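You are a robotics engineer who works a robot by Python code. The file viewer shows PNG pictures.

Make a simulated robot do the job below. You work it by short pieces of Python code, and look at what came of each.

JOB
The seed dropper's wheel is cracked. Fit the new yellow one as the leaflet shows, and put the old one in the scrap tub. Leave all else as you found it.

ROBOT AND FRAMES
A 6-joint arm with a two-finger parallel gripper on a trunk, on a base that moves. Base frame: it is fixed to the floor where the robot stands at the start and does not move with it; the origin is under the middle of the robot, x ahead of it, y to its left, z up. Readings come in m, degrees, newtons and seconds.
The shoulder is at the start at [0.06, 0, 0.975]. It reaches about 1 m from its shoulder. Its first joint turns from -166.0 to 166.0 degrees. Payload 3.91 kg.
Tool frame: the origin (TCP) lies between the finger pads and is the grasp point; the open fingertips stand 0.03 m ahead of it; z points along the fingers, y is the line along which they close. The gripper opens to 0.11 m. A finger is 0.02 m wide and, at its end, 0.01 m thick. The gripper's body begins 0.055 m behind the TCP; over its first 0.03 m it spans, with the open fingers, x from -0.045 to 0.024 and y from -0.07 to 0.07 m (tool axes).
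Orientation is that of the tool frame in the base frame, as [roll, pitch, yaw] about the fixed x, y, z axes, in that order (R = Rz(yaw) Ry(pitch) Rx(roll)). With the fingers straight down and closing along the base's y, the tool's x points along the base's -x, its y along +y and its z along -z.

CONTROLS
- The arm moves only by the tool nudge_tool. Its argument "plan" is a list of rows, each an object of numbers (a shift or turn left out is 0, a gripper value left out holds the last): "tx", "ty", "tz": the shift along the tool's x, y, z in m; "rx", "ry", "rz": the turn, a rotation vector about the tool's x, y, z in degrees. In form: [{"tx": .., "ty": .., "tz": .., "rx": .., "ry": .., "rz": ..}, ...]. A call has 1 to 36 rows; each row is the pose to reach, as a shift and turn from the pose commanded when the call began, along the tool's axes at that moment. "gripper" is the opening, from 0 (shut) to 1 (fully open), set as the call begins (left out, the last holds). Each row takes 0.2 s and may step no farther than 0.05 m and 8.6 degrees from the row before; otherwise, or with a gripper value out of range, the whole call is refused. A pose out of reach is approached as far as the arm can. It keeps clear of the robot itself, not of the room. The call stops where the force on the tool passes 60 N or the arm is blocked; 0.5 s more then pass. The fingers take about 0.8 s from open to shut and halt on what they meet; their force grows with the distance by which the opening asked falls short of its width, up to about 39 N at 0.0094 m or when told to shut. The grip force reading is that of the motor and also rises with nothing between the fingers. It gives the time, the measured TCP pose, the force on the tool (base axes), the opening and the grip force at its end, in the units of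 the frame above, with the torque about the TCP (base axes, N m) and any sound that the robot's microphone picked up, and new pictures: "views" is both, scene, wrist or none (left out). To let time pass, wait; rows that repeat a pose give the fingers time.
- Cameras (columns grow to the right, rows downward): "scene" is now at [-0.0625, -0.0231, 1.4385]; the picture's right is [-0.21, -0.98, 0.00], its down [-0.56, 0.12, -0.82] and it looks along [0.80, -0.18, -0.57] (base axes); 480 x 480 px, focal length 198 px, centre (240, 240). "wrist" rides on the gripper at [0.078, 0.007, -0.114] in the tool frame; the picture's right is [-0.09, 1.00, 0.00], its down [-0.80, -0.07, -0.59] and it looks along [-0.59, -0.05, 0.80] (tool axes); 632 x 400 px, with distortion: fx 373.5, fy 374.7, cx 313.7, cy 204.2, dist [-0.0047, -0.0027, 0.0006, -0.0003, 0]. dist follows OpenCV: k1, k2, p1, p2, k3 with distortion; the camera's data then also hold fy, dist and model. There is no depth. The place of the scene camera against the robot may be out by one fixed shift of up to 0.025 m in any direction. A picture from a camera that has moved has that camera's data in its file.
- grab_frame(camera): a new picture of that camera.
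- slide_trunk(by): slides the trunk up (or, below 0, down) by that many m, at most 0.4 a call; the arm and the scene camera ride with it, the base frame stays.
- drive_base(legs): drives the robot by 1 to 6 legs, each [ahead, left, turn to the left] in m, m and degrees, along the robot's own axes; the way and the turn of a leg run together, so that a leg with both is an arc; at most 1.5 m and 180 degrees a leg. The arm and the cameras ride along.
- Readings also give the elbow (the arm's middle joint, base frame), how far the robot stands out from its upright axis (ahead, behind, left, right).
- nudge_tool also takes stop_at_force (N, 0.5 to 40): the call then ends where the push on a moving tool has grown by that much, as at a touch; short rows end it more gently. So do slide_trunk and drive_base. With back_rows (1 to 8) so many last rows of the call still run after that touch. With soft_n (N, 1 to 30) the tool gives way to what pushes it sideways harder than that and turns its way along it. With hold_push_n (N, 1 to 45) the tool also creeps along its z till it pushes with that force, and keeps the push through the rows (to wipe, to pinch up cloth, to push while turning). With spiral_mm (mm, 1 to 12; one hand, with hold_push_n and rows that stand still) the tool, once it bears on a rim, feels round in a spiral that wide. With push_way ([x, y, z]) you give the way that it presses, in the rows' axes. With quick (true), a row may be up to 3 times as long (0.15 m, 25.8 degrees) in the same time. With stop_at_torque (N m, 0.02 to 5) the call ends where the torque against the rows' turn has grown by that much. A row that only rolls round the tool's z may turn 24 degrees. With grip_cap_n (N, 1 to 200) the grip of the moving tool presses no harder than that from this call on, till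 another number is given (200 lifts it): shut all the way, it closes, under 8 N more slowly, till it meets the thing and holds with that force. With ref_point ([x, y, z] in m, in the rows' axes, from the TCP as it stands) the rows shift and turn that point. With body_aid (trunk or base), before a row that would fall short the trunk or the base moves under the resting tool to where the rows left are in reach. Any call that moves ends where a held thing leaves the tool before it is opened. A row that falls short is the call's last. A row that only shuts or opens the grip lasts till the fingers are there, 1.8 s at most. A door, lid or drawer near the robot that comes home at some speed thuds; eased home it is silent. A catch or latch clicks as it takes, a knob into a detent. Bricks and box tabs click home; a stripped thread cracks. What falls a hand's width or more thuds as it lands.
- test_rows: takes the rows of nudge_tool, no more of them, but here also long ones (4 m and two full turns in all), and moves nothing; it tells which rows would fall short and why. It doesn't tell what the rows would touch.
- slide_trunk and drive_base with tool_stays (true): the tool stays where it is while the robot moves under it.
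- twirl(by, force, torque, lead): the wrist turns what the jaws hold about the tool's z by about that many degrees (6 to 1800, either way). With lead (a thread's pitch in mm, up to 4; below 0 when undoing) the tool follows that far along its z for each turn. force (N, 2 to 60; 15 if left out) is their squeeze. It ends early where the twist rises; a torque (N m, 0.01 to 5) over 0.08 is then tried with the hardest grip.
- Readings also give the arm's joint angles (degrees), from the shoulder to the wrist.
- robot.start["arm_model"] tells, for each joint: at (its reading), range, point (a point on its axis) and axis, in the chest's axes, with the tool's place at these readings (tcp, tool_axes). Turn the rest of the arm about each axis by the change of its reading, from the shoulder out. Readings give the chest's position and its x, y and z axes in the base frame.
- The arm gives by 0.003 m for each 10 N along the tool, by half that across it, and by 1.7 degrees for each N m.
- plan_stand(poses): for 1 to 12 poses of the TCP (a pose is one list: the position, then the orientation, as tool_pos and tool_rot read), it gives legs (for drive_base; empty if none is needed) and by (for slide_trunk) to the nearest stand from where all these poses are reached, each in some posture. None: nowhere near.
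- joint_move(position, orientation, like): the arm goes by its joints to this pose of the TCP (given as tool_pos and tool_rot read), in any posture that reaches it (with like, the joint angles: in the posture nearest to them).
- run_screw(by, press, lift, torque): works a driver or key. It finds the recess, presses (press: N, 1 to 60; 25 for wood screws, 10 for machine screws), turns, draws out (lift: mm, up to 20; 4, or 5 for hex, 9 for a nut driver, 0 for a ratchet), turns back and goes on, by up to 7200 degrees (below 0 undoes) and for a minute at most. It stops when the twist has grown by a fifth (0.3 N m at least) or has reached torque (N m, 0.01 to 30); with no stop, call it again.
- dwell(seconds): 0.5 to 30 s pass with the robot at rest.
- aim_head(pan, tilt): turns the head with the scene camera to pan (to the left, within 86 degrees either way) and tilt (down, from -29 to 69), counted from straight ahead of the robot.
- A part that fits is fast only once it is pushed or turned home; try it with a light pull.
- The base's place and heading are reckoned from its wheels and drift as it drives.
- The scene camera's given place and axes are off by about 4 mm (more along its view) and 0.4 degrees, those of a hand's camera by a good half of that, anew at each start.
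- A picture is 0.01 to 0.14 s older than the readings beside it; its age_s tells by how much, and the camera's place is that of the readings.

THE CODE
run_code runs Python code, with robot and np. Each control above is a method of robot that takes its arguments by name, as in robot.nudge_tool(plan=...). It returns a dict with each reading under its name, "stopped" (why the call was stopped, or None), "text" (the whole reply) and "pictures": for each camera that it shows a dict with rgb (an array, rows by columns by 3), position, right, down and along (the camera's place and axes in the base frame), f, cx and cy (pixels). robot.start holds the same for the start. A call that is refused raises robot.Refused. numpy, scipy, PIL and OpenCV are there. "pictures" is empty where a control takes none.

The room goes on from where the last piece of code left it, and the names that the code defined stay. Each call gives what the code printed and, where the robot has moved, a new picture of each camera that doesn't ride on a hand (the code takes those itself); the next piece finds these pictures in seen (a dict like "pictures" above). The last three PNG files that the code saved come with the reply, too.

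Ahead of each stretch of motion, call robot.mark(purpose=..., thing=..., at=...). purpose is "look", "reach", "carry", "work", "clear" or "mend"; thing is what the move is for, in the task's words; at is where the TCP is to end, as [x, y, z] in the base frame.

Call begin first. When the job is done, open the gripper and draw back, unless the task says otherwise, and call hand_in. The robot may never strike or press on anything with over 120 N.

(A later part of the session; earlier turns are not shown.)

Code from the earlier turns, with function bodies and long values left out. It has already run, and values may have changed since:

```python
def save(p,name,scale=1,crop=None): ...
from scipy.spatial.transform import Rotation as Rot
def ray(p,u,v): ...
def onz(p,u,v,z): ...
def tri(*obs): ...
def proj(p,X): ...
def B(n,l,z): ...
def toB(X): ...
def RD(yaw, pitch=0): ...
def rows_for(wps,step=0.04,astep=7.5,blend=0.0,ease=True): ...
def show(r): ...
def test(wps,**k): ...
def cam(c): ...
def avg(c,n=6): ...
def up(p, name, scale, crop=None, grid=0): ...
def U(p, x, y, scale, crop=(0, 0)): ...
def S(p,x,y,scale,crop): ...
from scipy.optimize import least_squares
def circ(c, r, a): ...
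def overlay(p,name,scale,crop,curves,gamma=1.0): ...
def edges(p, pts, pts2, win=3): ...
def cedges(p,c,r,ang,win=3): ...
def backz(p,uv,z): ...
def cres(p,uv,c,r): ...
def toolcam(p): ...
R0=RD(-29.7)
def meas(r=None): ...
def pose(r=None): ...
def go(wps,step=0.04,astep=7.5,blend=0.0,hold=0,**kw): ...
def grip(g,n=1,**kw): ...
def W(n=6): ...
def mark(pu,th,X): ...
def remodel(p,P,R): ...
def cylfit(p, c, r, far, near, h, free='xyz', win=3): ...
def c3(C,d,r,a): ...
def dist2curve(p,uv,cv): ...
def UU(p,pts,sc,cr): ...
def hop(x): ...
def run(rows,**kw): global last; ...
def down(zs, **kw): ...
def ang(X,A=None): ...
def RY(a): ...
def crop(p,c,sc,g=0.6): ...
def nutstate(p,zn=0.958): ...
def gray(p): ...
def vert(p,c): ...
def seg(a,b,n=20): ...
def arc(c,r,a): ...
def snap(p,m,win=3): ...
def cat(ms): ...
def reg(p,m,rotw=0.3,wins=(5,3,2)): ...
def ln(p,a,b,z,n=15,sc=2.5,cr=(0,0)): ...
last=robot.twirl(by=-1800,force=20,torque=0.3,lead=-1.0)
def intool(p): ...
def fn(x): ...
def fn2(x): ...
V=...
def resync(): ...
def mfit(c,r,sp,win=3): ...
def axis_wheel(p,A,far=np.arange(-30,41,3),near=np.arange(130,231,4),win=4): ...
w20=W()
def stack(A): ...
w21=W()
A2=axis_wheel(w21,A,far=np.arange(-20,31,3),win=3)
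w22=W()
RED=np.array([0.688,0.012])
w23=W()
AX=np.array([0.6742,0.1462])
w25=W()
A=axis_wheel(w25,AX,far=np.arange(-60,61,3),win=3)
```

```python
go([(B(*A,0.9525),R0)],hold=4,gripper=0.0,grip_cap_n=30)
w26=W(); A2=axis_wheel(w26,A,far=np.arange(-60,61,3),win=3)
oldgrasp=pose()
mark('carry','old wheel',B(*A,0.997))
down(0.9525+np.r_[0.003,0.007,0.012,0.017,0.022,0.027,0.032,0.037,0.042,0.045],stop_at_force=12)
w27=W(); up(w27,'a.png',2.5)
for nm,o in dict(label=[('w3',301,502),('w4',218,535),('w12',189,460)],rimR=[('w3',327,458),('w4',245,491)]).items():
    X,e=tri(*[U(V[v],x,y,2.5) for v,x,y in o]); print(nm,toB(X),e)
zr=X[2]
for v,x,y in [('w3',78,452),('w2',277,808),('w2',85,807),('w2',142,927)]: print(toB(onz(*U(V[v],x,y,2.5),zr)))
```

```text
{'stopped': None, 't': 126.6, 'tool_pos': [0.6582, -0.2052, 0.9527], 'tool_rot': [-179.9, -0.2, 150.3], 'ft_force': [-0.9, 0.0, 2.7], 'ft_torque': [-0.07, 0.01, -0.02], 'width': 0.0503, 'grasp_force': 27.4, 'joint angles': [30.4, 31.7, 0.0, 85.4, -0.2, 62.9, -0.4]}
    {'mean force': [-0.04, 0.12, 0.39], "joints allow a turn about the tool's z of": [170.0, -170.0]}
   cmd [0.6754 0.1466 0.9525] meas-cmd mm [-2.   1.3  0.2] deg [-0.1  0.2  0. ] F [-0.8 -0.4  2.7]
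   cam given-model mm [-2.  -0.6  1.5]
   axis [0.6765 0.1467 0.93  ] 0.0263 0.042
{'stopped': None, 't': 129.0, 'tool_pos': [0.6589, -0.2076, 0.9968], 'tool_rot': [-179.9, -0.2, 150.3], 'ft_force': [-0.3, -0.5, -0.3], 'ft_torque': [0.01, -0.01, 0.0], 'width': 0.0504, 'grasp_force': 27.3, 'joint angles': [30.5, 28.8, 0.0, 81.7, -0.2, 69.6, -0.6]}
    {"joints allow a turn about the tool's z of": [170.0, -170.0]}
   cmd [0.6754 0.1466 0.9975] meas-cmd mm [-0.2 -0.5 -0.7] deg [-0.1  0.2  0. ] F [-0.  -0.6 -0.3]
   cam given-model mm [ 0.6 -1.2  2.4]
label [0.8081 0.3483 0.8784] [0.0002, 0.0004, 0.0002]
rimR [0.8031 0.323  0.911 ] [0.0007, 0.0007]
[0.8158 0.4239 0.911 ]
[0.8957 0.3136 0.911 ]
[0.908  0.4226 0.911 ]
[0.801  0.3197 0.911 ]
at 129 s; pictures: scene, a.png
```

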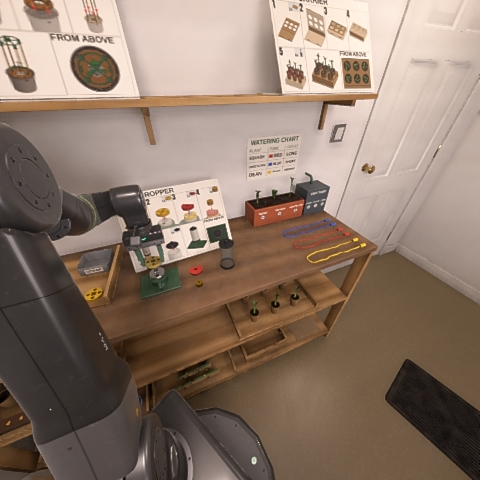

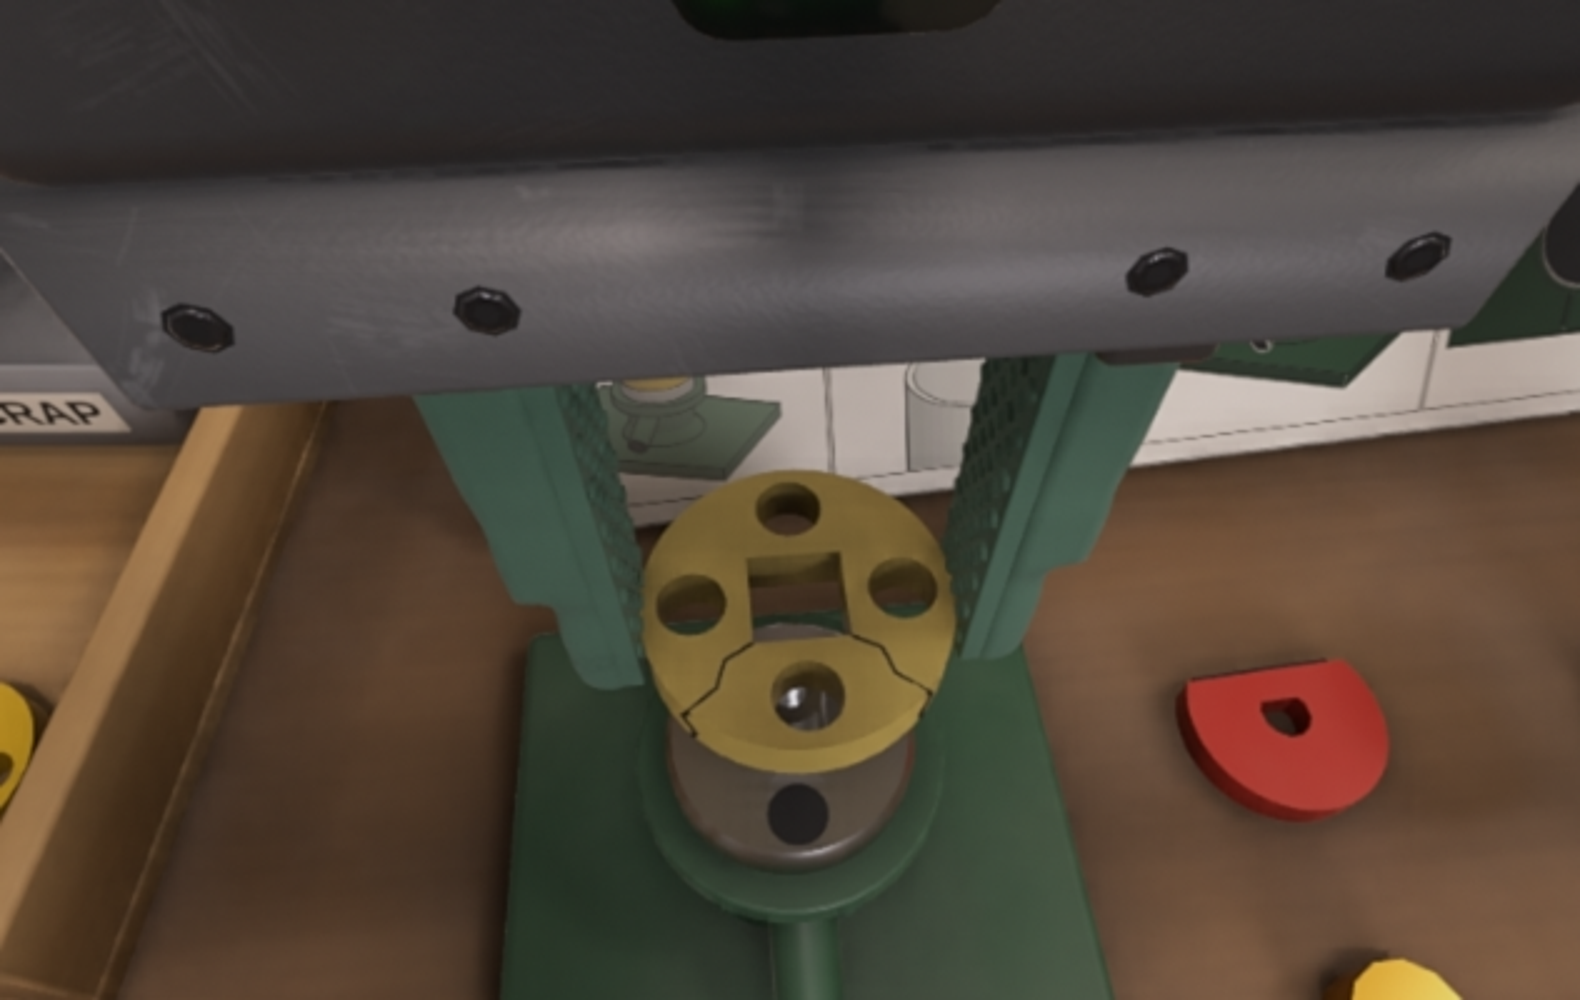

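```python
TUB=np.array([0.853,0.371])
wp=[(B(0.715,0.32,1.0),RY(-3)),(B(0.80,0.368,0.985),RY(-6)),(B(*TUB,0.965),RY(-7))]
test(wp+[(B(*TUB,0.905),RY(-7))])
mark('carry','old wheel',B(*TUB,0.907))
go(wp,blend=0.03)
w28=W(); up(w28,'a.png',2.5)
```

```text
every row is in reach
{'stopped': None, 't': 131.5, 'tool_pos': [0.9238, -0.0993, 0.9642], 'tool_rot': [-179.9, -0.1, 143.5], 'ft_force': [0.5, 0.2, 0.3], 'ft_torque': [-0.01, 0.01, -0.04], 'width': 0.0504, 'grasp_force': 26.9, 'joint angles': [11.2, 54.4, 0.0, 42.9, -0.1, 82.7, 25.5]}
    {"joints allow a turn about the tool's z of": [140.0, -190.0]}
   cmd [0.853 0.371 0.965] meas-cmd mm [-1.4  0.4 -0.8] deg [-0.09  0.11  0.2 ] F [0.3 0.4 0.3]
   cam given-model mm [-3.1 -0.5  1.3]
at 131 s; pictures: scene, a.png
```

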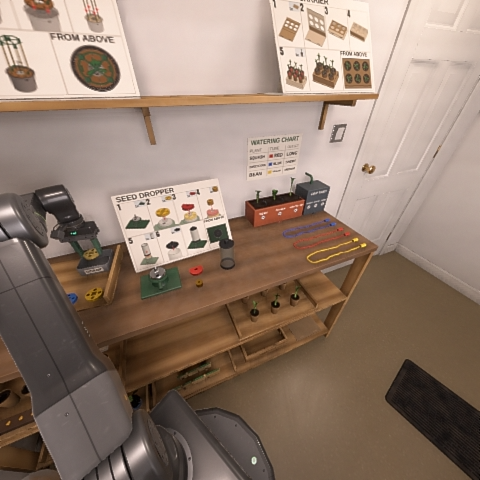

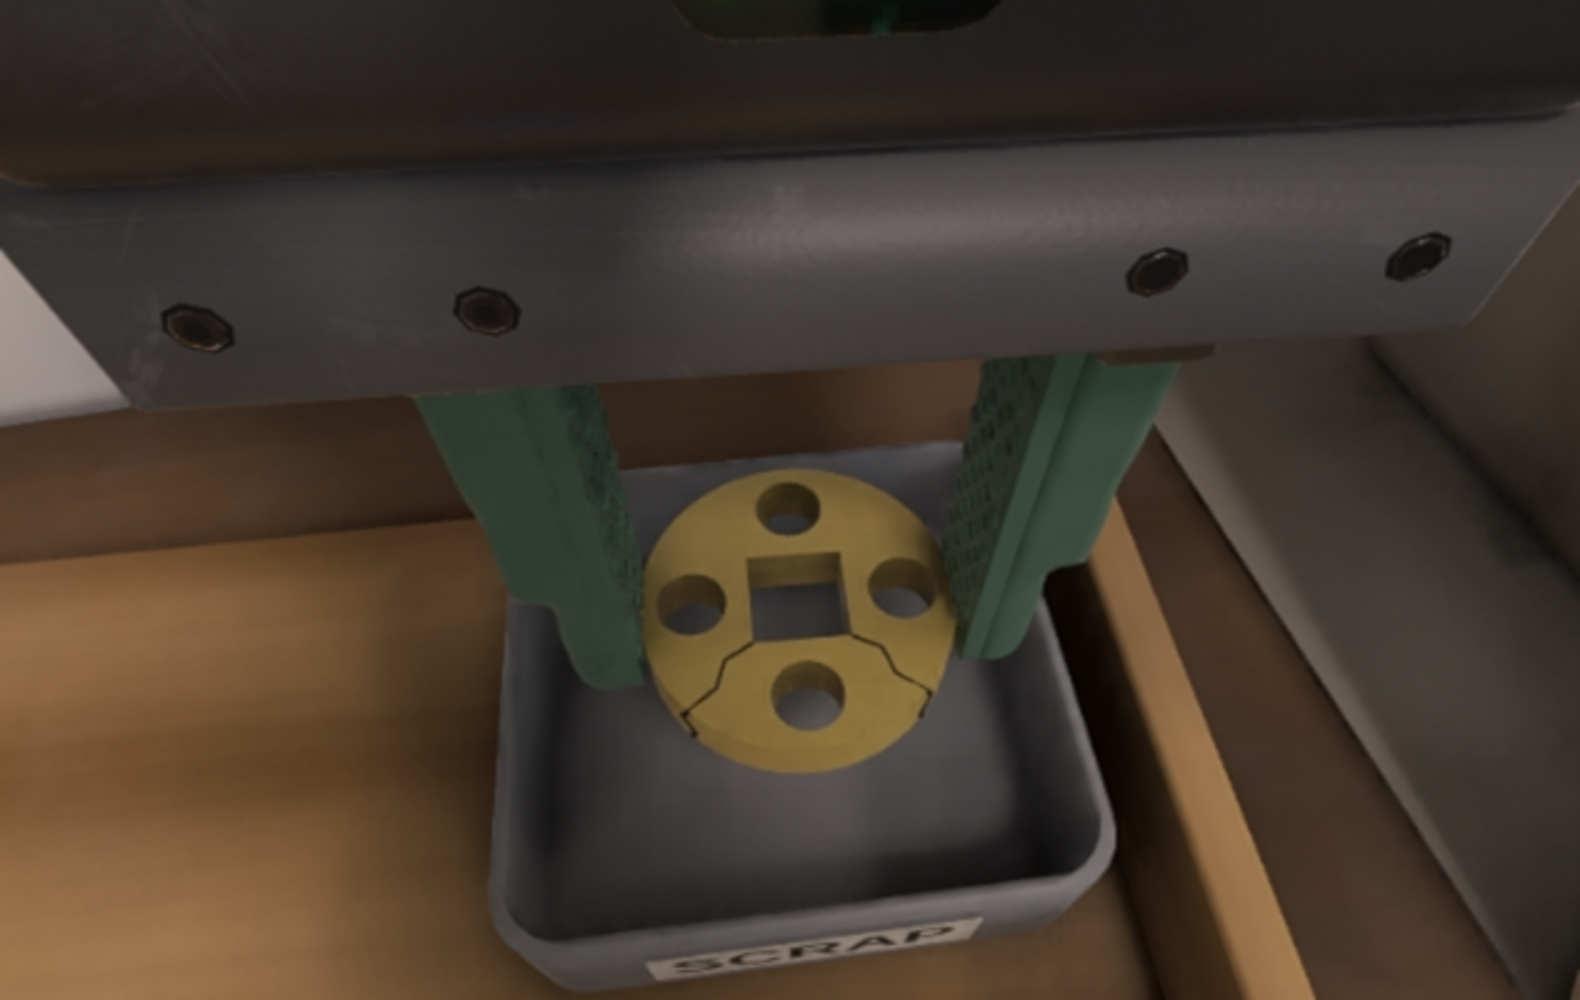

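```python
P,R=pose()
for nm,xy in dict(left=(505,850),left2=(516,630),right=(1098,820),right2=(1040,630),front=(800,905),back=(800,458)).items():
    print(nm,R.inv().apply(onz(*U(w28,*xy,2.5),0.911)-P))
q=intool(w28)
def onx(q,u,v,x):
    o,d=ray(q,u,v); return o+d*(x-o[0])/d[0]
for xy in [(515,602),(555,608),(420,400),(1087,562),(1175,368)]: print('finger',onx(*U(q,*xy,2.5),0.0105))
```

```text
left [0.0265 0.0532 0.054 ]
left2 [-0.0162  0.0551  0.054 ]
right [ 0.0304 -0.0502  0.054 ]
right2 [-0.0072 -0.0491  0.054 ]
front [0.0397 0.0033 0.054 ]
back [-0.0547 -0.0053  0.054 ]
finger [ 0.0105  0.0396 -0.0018]
finger [0.0105 0.0347 0.0006]
finger [ 0.0105  0.0394 -0.0424]
finger [ 0.0105 -0.0396 -0.0009]
finger [ 0.0105 -0.0392 -0.0399]
at 131 s; pictures: none, as the robot has not moved
```

```python
C=P+R.apply([-0.005,0.002,0]); TUB=toB(C)[:2]
go([(B(*TUB,0.948),R),(B(*TUB,0.917),R)],step=0.018,blend=0.008)
down(np.r_[0.913,np.arange(0.910,0.897,-0.002)],stop_at_force=3)
w29=W(); up(w29,'a.png',2)
```

```text
{'stopped': None, 't': 132.7, 'tool_pos': [0.9282, -0.0995, 0.9167], 'tool_rot': [-179.9, -0.1, 143.5], 'ft_force': [0.4, -0.2, -0.4], 'ft_torque': [0.01, 0.05, 0.0], 'width': 0.0504, 'grasp_force': 27.3, 'joint angles': [11.1, 57.4, 0.0, 44.9, -0.2, 77.6, 25.5]}
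    {"joints allow a turn about the tool's z of": [140.0, -190.0]}
   cmd [0.8582 0.3724 0.917 ] meas-cmd mm [-2.6  1.1 -0.3] deg [-0.09  0.11  0.2 ] F [ 0.4  0.  -0.4]
{'stopped': "stopped in row 8: the force on the tool changed by as much as was asked; the commanded pose now lies on the row's line, as far along as the tool got", 't': 134.8, 'tool_pos': [0.9298, -0.1017, 0.9049], 'tool_rot': [-179.9, -0.1, 143.5], 'ft_force': [0.4, -0.4, -0.3], 'ft_torque': [0.01, 0.03, 0.02], 'width': 0.0504, 'grasp_force': 27.4, 'joint angles': [11.2, 58.2, 0.0, 45.3, -0.1, 76.4, 25.4]}
    {"joints allow a turn about the tool's z of": [140.0, -190.0], 'stopped in row 8': "the force on the tool changed by as much as was asked; the commanded pose now lies on the row's line, as far along as the tool got"}
   cmd [0.8582 0.3724 0.898 ] meas-cmd mm [-0.2 -0.   6.9] deg [-0.09  0.11  0.2 ] F [ 0.5 -0.1 -0.3]
   cmd reset [0.8582 0.3724 0.9044]
   cam given-model mm [-2.2 -0.7  0.8]
at 135 s; pictures: scene, a.png
```

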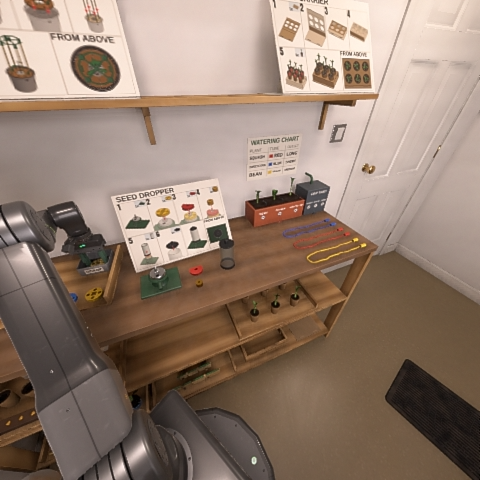

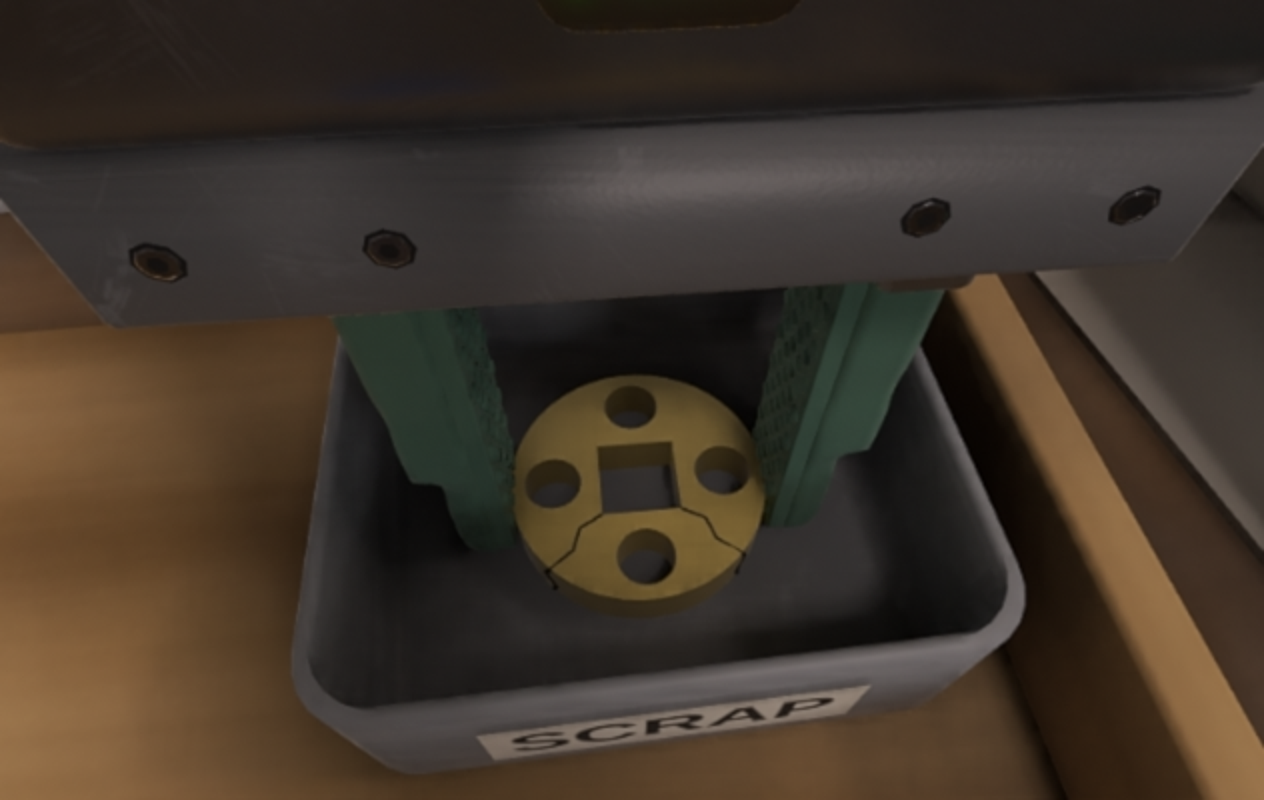

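```python
mark('clear','old wheel',B(*TUB,0.96))
grip(0.55,1)
YW=np.array([0.6977,0.3644])
mark('reach','new yellow wheel',B(*YW,0.9025))
go([(B(*TUB,0.972),RY(-7)),(B(0.76,0.367,0.972),RY(-5)),(B(*YW,0.945),RY(-4.4))],step=0.03,blend=0.016)
w30=W(); up(w30,'a.png',2.5)
```

```text
{'stopped': None, 't': 135.5, 'tool_pos': [0.9301, -0.1016, 0.905], 'tool_rot': [-179.9, -0.2, 143.1], 'ft_force': [0.3, 0.4, -1.1], 'ft_torque': [0.01, -0.02, -0.01], 'width': 0.0602, 'grasp_force': 0.0, 'joint angles': [11.2, 58.3, 0.0, 45.2, -0.1, 76.5, 25.9]}
    {'mean force': [-0.3, -0.07, -0.05], "joints allow a turn about the tool's z of": [140.0, -190.0]}
   cmd [0.8582 0.3724 0.9044] meas-cmd mm [0.  0.2 0.6] deg [-0.07  0.21 -0.2 ] F [ 0.1  0.5 -1.1]
{'stopped': None, 't': 137.9, 'tool_pos': [0.7849, -0.0296, 0.9439], 'tool_rot': [-179.9, 0.4, 145.9], 'ft_force': [-0.3, 0.1, 0.0], 'ft_torque': [0.0, 0.0, -0.01], 'width': 0.0602, 'grasp_force': 0.2, 'joint angles': [6.5, 36.5, 0.0, 79.2, -0.2, 63.9, 28.0]}
    {"joints allow a turn about the tool's z of": [140.0, -200.0]}
   cmd [0.6977 0.3644 0.945 ] meas-cmd mm [-1.2 -1.2 -1.1] deg [-0.13 -0.39 -0.  ] F [-0.3 -0.1  0. ]
   cam given-model mm [-3.5  0.4 -0.9]
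at 138 s; pictures: scene, a.png
```

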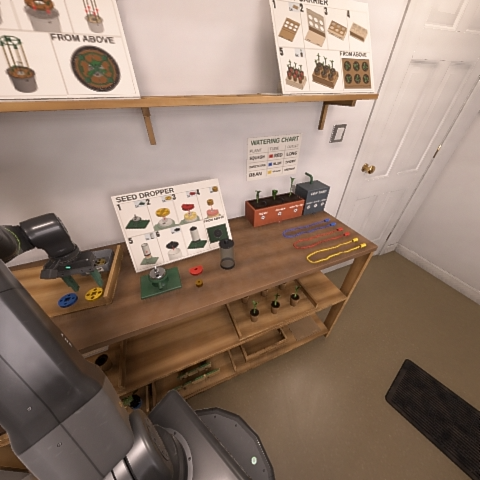

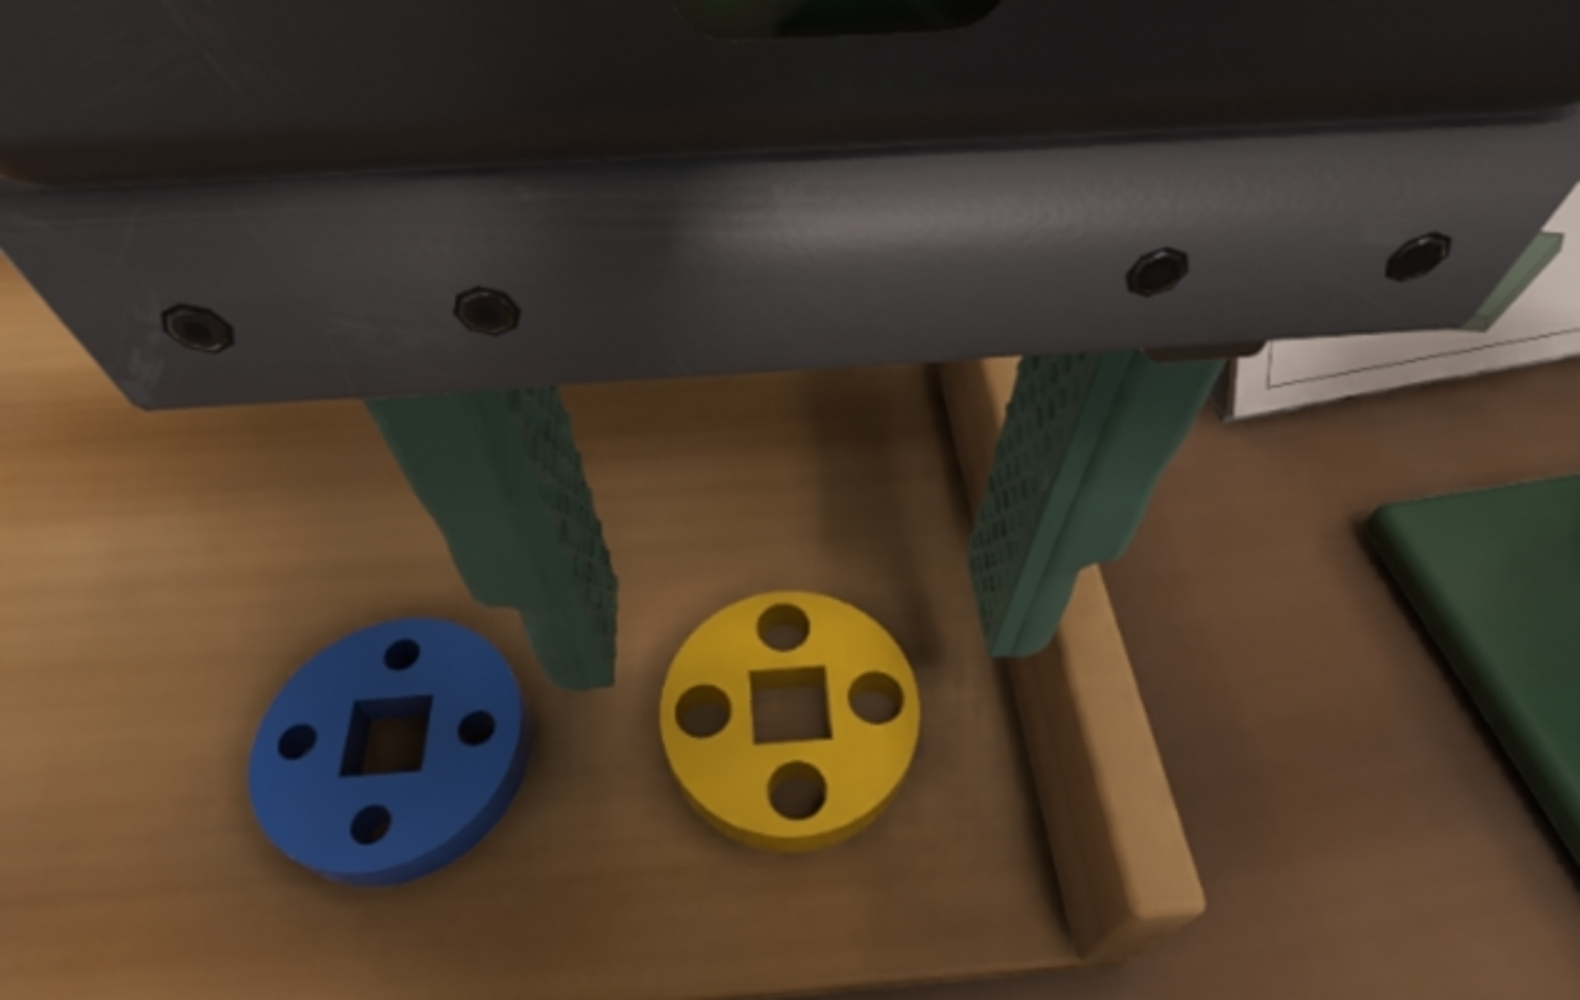

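```python
def wheel_model(outer=np.r_[-70:71:4],bottom=np.r_[135:226:4],sq=0.0077):
    ms=[arc([0,0,0],0.026,outer)]
    if len(bottom): ms.append(arc([0,0,-0.010],0.026,bottom))
    for a in (0,90,180,270):
        c=[0.0174*np.cos(np.radians(a)),0.0174*np.sin(np.radians(a)),0]; ms.append(arc(c,0.0056,np.arange(0,360,20)))
    k=sq*0.75
    ms+=[seg(B(sq,-k,0),B(sq,k,0),8),seg(B(-sq,-k,0),B(-sq,k,0),8),seg(B(-k,sq,0),B(k,sq,0),8),seg(B(-k,-sq,0),B(k,-sq,0),8)]
    return cat(ms)
WM=wheel_model()
def place(m,x):
    Rz=Rot.from_euler('z',x[3],degrees=True); return Rz.apply(m[0])+B(*x[:3]),Rz.apply(m[1])+B(*x[:3])
def ofit(p,m,x,fixz=False,wins=(6,3,2)):
    x=np.array(x,float); z0=x[2]
    for win in wins:
        a,b=place(m,x); e,st=edges(p,a,b,win); t=proj(p,b)-proj(p,a); t/=np.linalg.norm(t,axis=1)[:,None]; nn=np.c_[t[:,1],-t[:,0]]
        f=least_squares(lambda x:np.r_[((proj(p,place(m,[x[0],x[1],z0 if fixz else x[2],x[3]])[0])-e)*nn).sum(1),(x[2]-z0)*10,x[3]*1e-3],x,loss='cauchy',f_scale=0.4 if win<4 else 1.5,x_scale=[1e-3,1e-3,1e-3,1]); x=f.x
    print('   fit',x,'res',np.median(np.abs(f.fun)).round(2)); return x
xo=ofit(w25,WM,[0.6754,0.1466,0.93,0]); xo=ofit(w26,WM,[0.6765,0.1466,0.93,0]); ofit(w27,WM,[0.6765,0.1466,0.975,0])
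x=ofit(w30,WM,[*toB(onz(*U(w30,790,704,2.5),0.88)),-4.4])
overlay(w30,'a.png',8,(250,225,390,350),[place(WM,x)[0]])
```

```text
fit [0.6745 0.1467 0.9317 0.2805] res 0.1
   fit [0.6756 0.1468 0.9317 0.3164] res 0.1
   fit [0.6756 0.1468 0.9766 0.2738] res 0.19
   fit [ 0.6982  0.366   0.8807 -4.699 ] res 0.1
at 138 s; pictures: a.png
```

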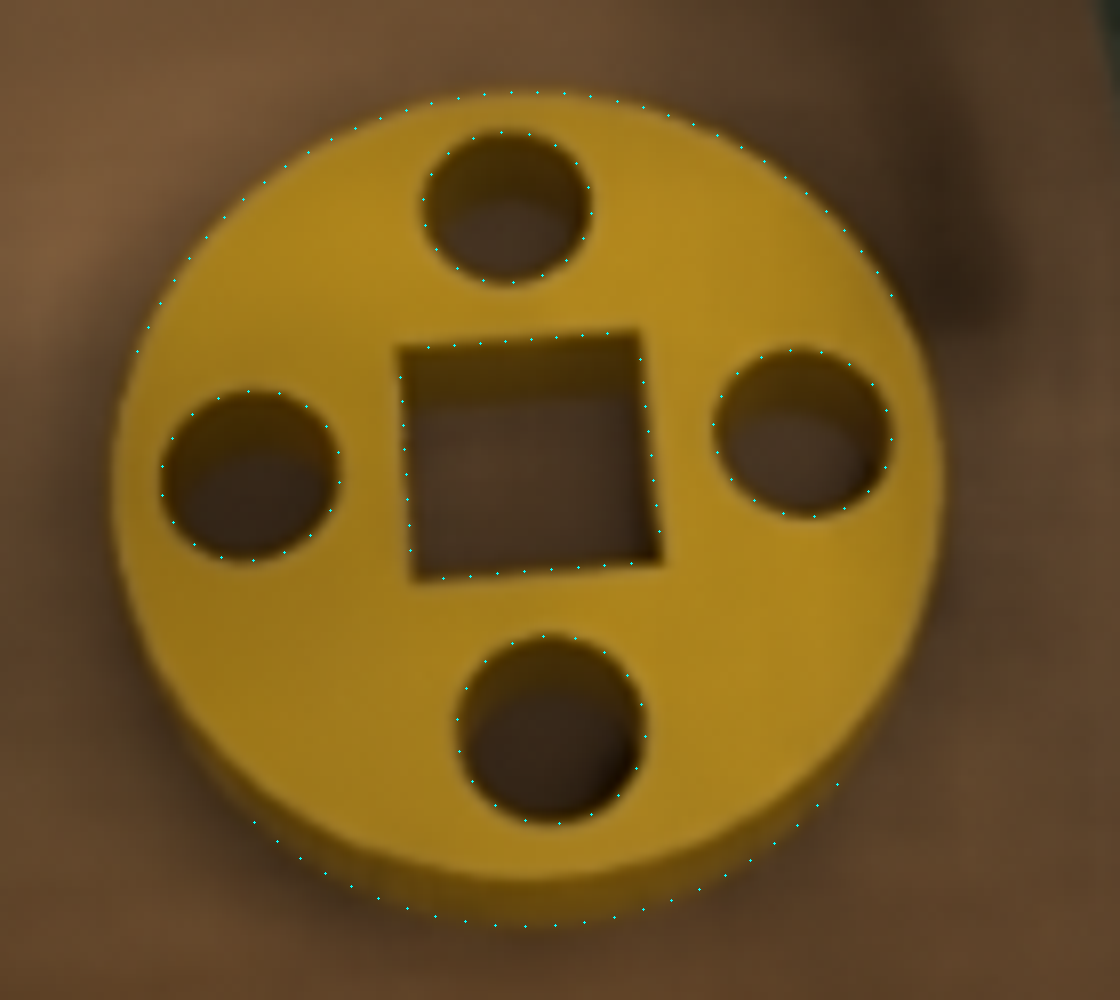

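```python
YW=np.array([0.6983,0.3658])
go([(B(*YW,0.9025),RY(-4.8))],step=0.015)
w31=W(); x=ofit(w31,WM,x); overlay(w31,'a.png',5,(190,170,460,360),[place(WM,x)[0]])
```

```text
{'stopped': None, 't': 139.3, 'tool_pos': [0.7859, -0.0277, 0.9025], 'tool_rot': [-180.0, 0.1, 145.4], 'ft_force': [0.0, 0.0, 0.0], 'ft_torque': [0.0, -0.03, -0.03], 'width': 0.0602, 'grasp_force': 0.0, 'joint angles': [6.4, 39.9, 0.0, 81.1, -0.2, 58.8, 28.6]}
    {"joints allow a turn about the tool's z of": [140.0, -200.0]}
   cmd [0.6983 0.3658 0.9025] meas-cmd mm [-1.9 -0.5  0. ] deg [-0.01 -0.1  -0.1 ] F [0. 0. 0.]
   cam given-model mm [-2.1 -1.3  1.3]
   fit [ 0.6982  0.3659  0.8787 -4.5879] res 0.11
at 139 s; pictures: scene, a.png
```

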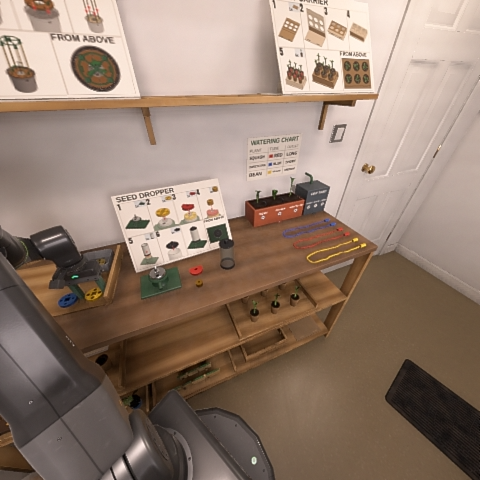

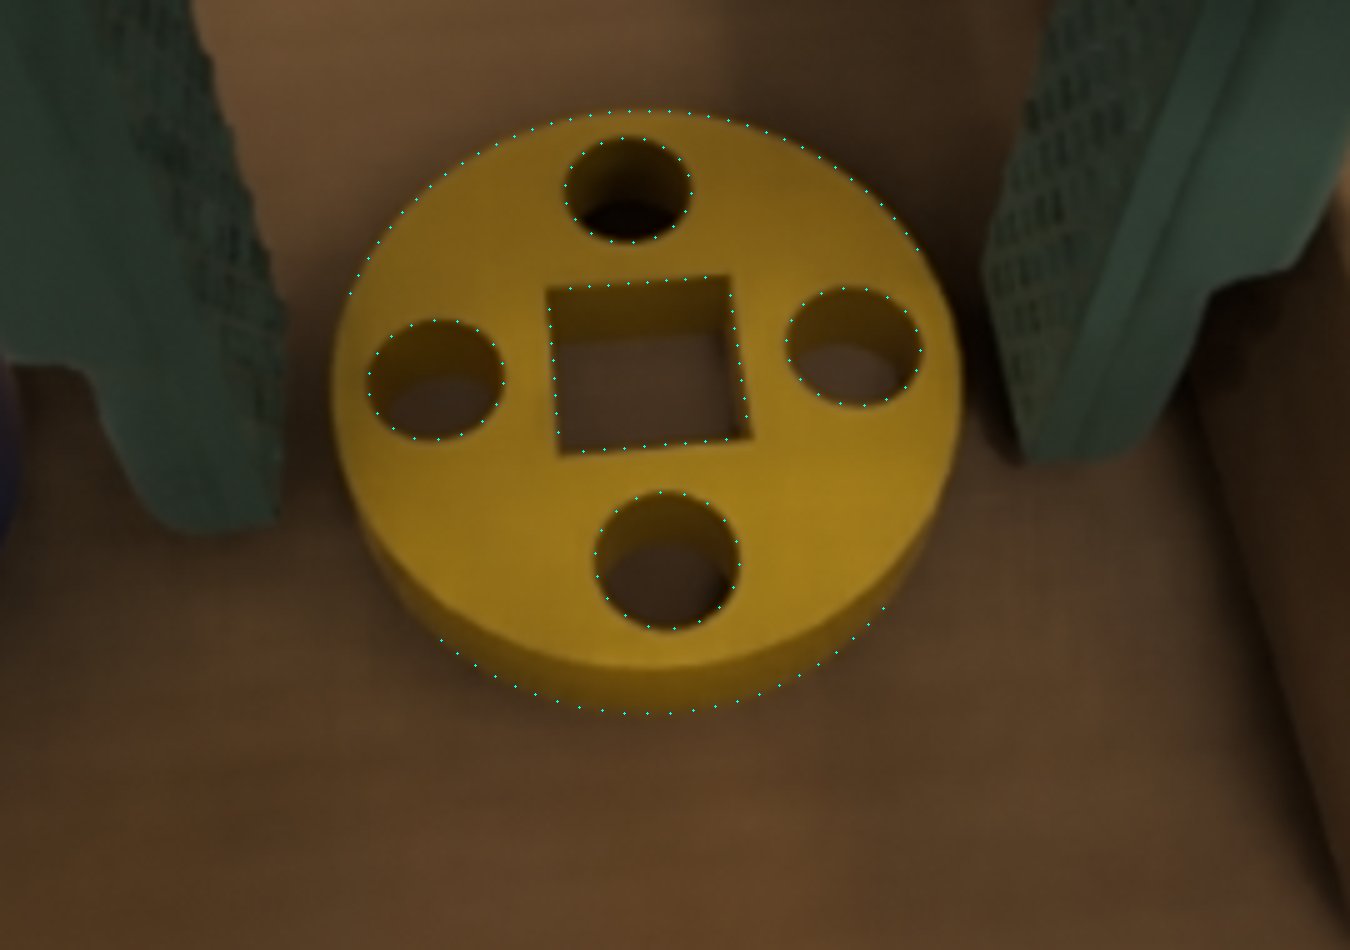

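```python
go([(B(*YW,0.900),RY(-4.8))],hold=3,gripper=0.0,grip_cap_n=30)
w32=W(); x=ofit(w32,WM,x)
AX=np.array([0.6748,0.1466])
mark('carry','new yellow wheel',B(*AX,0.953))
if 0.048<last['width']<0.053:
    go([(B(*YW,0.96),RY(-4.8)),(B(0.688,0.28,1.003),RY(-2)),(B(AX[0],0.17,1.003),R0),(B(*AX,0.993),R0)],step=0.03,blend=0.016)
w33=W(); up(w33,'a.png',2.5); up(w26,'b.png',2.5)
xn=ofit(w33,WM,[*AX,0.993-0.0213,0])
```

```text
{'stopped': None, 't': 140.1, 'tool_pos': [0.7876, -0.0279, 0.8988], 'tool_rot': [-179.8, 0.0, 145.4], 'ft_force': [0.9, -0.1, -0.9], 'ft_torque': [0.03, -0.01, -0.04], 'width': 0.0502, 'grasp_force': 28.2, 'joint angles': [6.3, 40.2, 0.0, 81.0, -0.1, 58.7, 28.6]}
    {'mean force': [0.15, 0.22, 0.31], "joints allow a turn about the tool's z of": [140.0, -200.0]}
   cmd [0.6983 0.3658 0.9   ] meas-cmd mm [-0.3  0.2 -1.2] deg [-0.2   0.02 -0.1 ] F [ 0.8  0.4 -0.9]
   cam given-model mm [-1.4 -0.5  1.6]
   fit [ 0.6981  0.366   0.8792 -4.6488] res 0.1
{'stopped': None, 't': 142.8, 'tool_pos': [0.6562, -0.208, 0.9926], 'tool_rot': [-179.9, 0.1, 150.2], 'ft_force': [-0.5, 0.1, -0.3], 'ft_torque': [0.02, 0.02, 0.01], 'width': 0.0502, 'grasp_force': 27.7, 'joint angles': [30.7, 28.8, 0.0, 82.5, -0.2, 68.5, -0.6]}
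    {"joints allow a turn about the tool's z of": [170.0, -170.0]}
   cmd [0.6748 0.1466 0.993 ] meas-cmd mm [-1.7 -2.2 -0.4] deg [-0.1 -0.1 -0.1] F [-0.5 -0.2 -0.3]
   cam given-model mm [-1.1 -2.2  2. ]
   fit [0.6745 0.1468 0.9724 0.1564] res 0.19
at 143 s; pictures: scene, a.png, b.png
```

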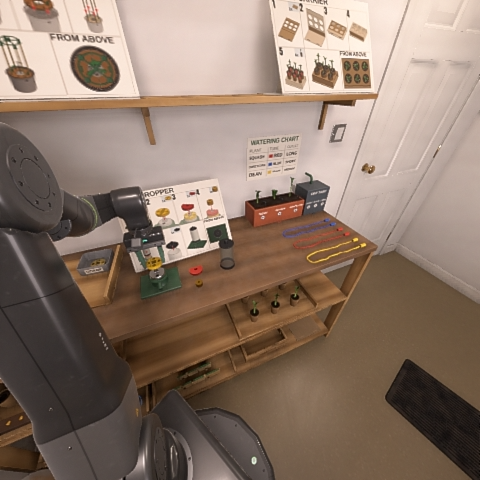

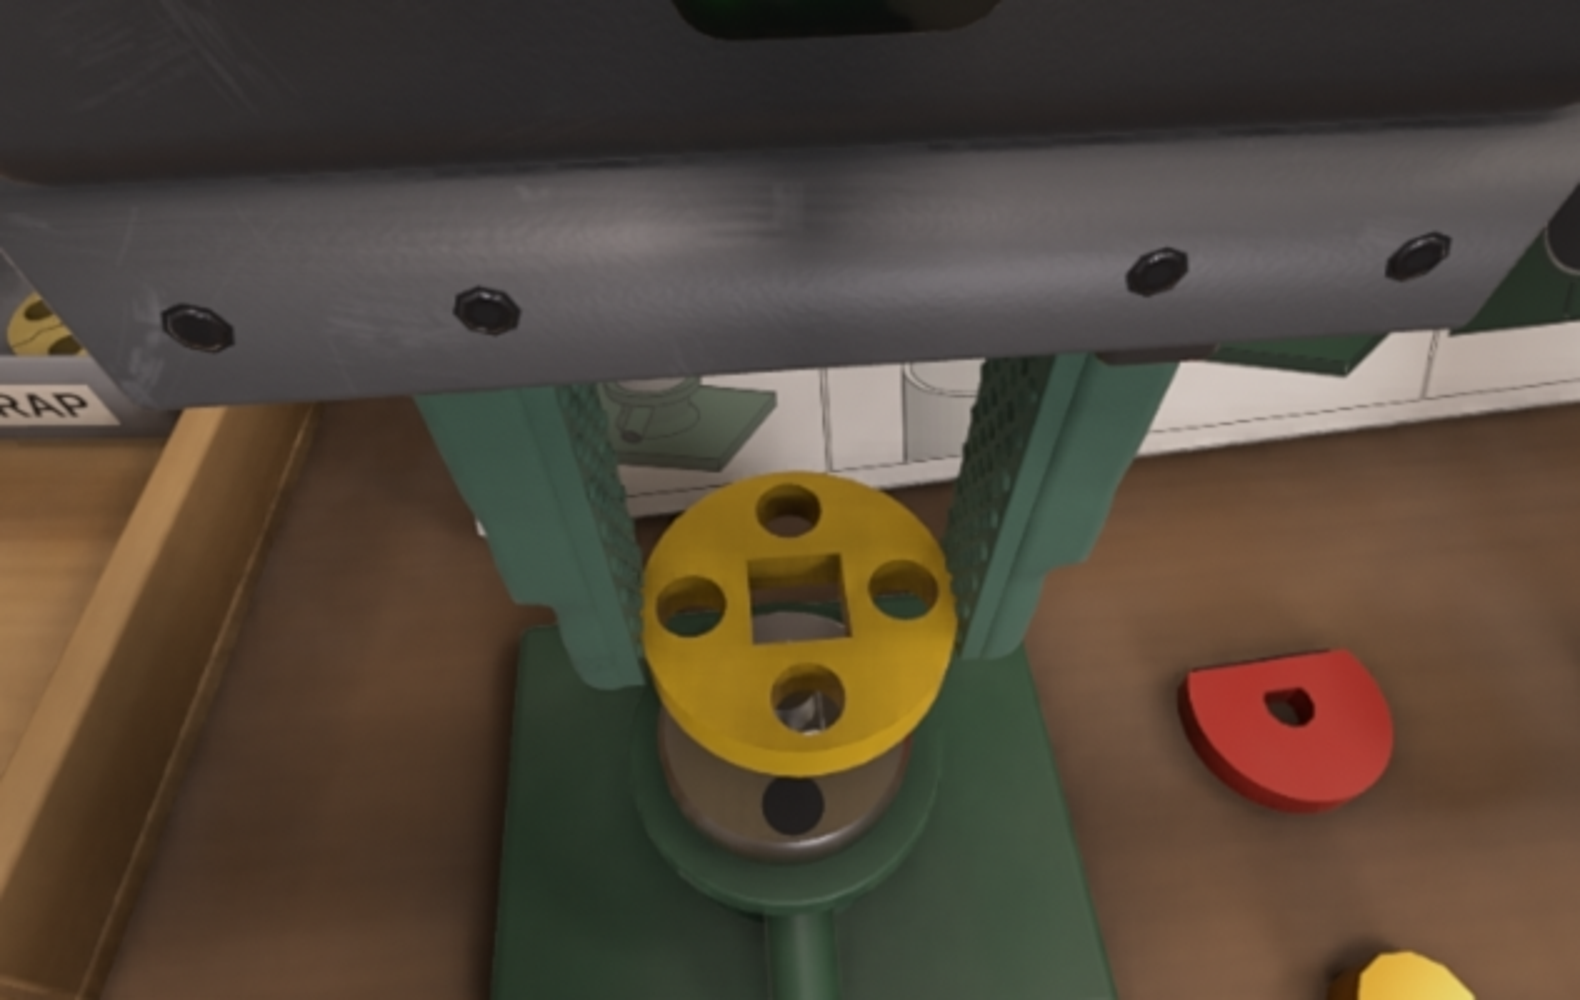

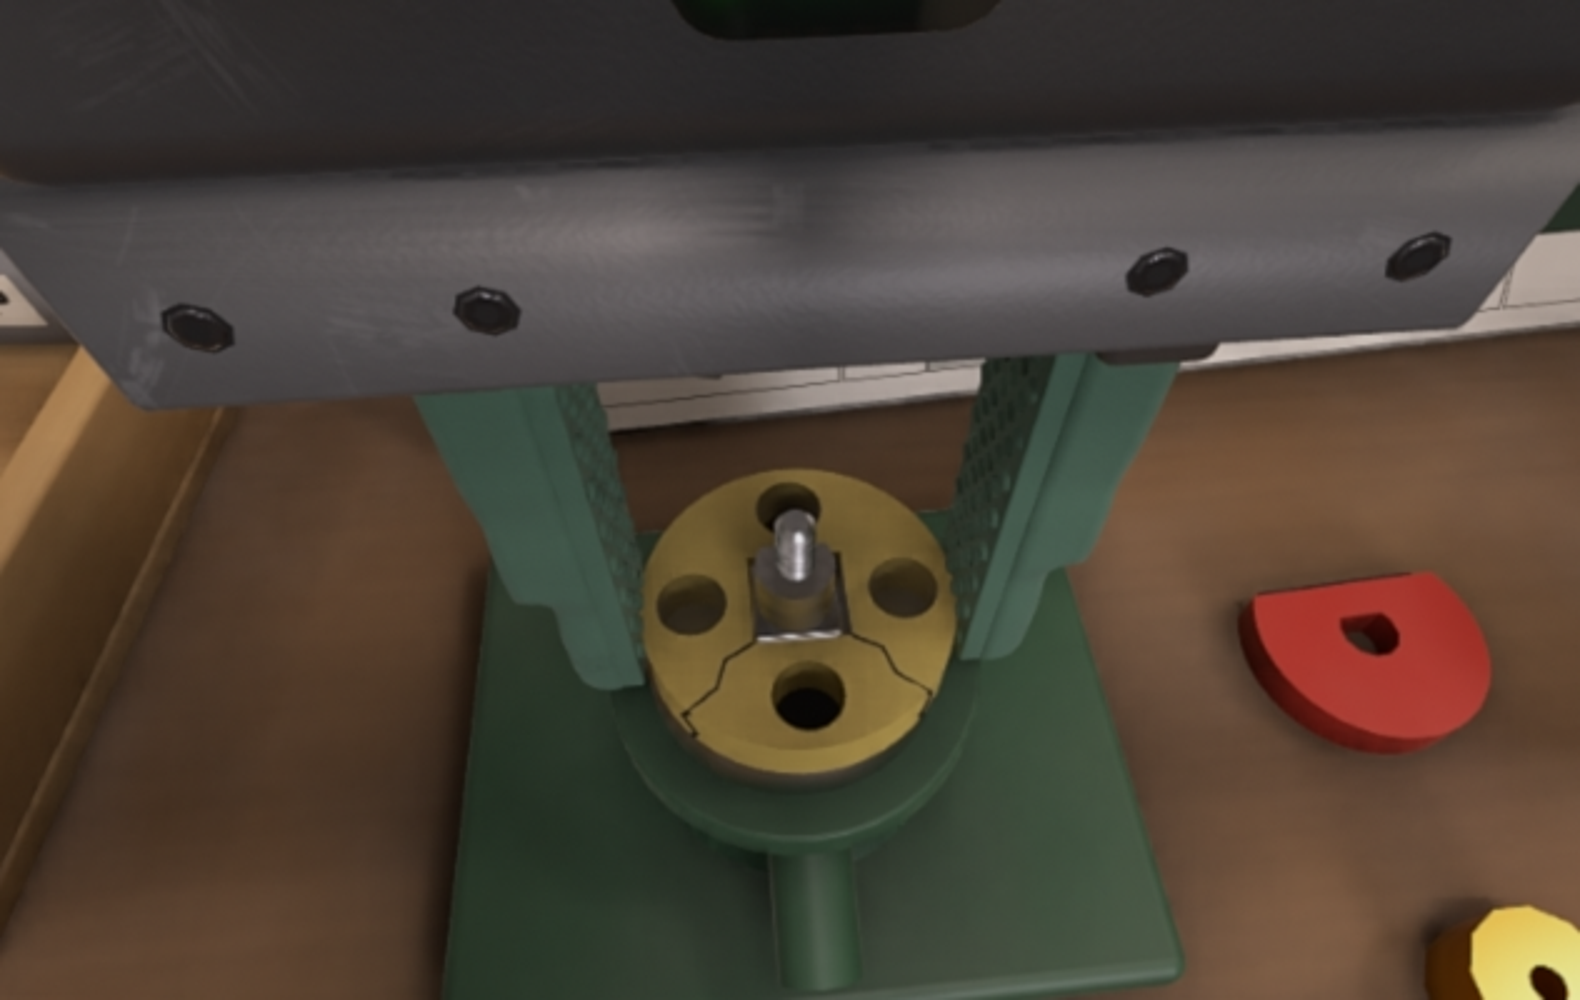

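```python
A26=np.array([0.6765,0.1467])
M26=snap(w26,cat([ln(w26,(485,620),(446,970),.869,20),ln(w26,(1080,600),(1176,935),.869,20),ln(w26,(620,429),(970,392),.863,15),ln(w26,(1190,369),(1560,331),.863,15),
  arc([*A26,.905],.0338,np.r_[140:168:3,196:220:3]),ln(w26,(1265,596),(1405,577),.869,8),ln(w26,(1440,580),(1486,640),.869,5),ln(w26,(770,870),(781,960),.888,5)]))
overlay(w26,'a.png',2.5,(0,100,632,400),[M26[0]],0.7)
for p in (w25,w27,w33): q=reg(p,M26,rotw=1.0)
overlay(q,'b.png',2.5,(0,100,632,400),[M26[0]],0.7)
print(toB(q['tool'][0]),toB(w26['tool'][0]))
```

```text
reg dP mm [ 0.95  0.19 -0.3 ] dR [-0.07 -0.14 -0.  ] res 0.09
   reg dP mm [ 0.38 -1.4   0.27] dR [ 0.14 -0.45 -0.01] res 0.2
   reg dP mm [ 0.53 -2.25 -0.12] dR [ 0.11 -0.48 -0.13] res 0.19
[0.6753 0.1443 0.9929] [0.6754 0.1466 0.9525]
at 143 s; pictures: a.png, b.png
```

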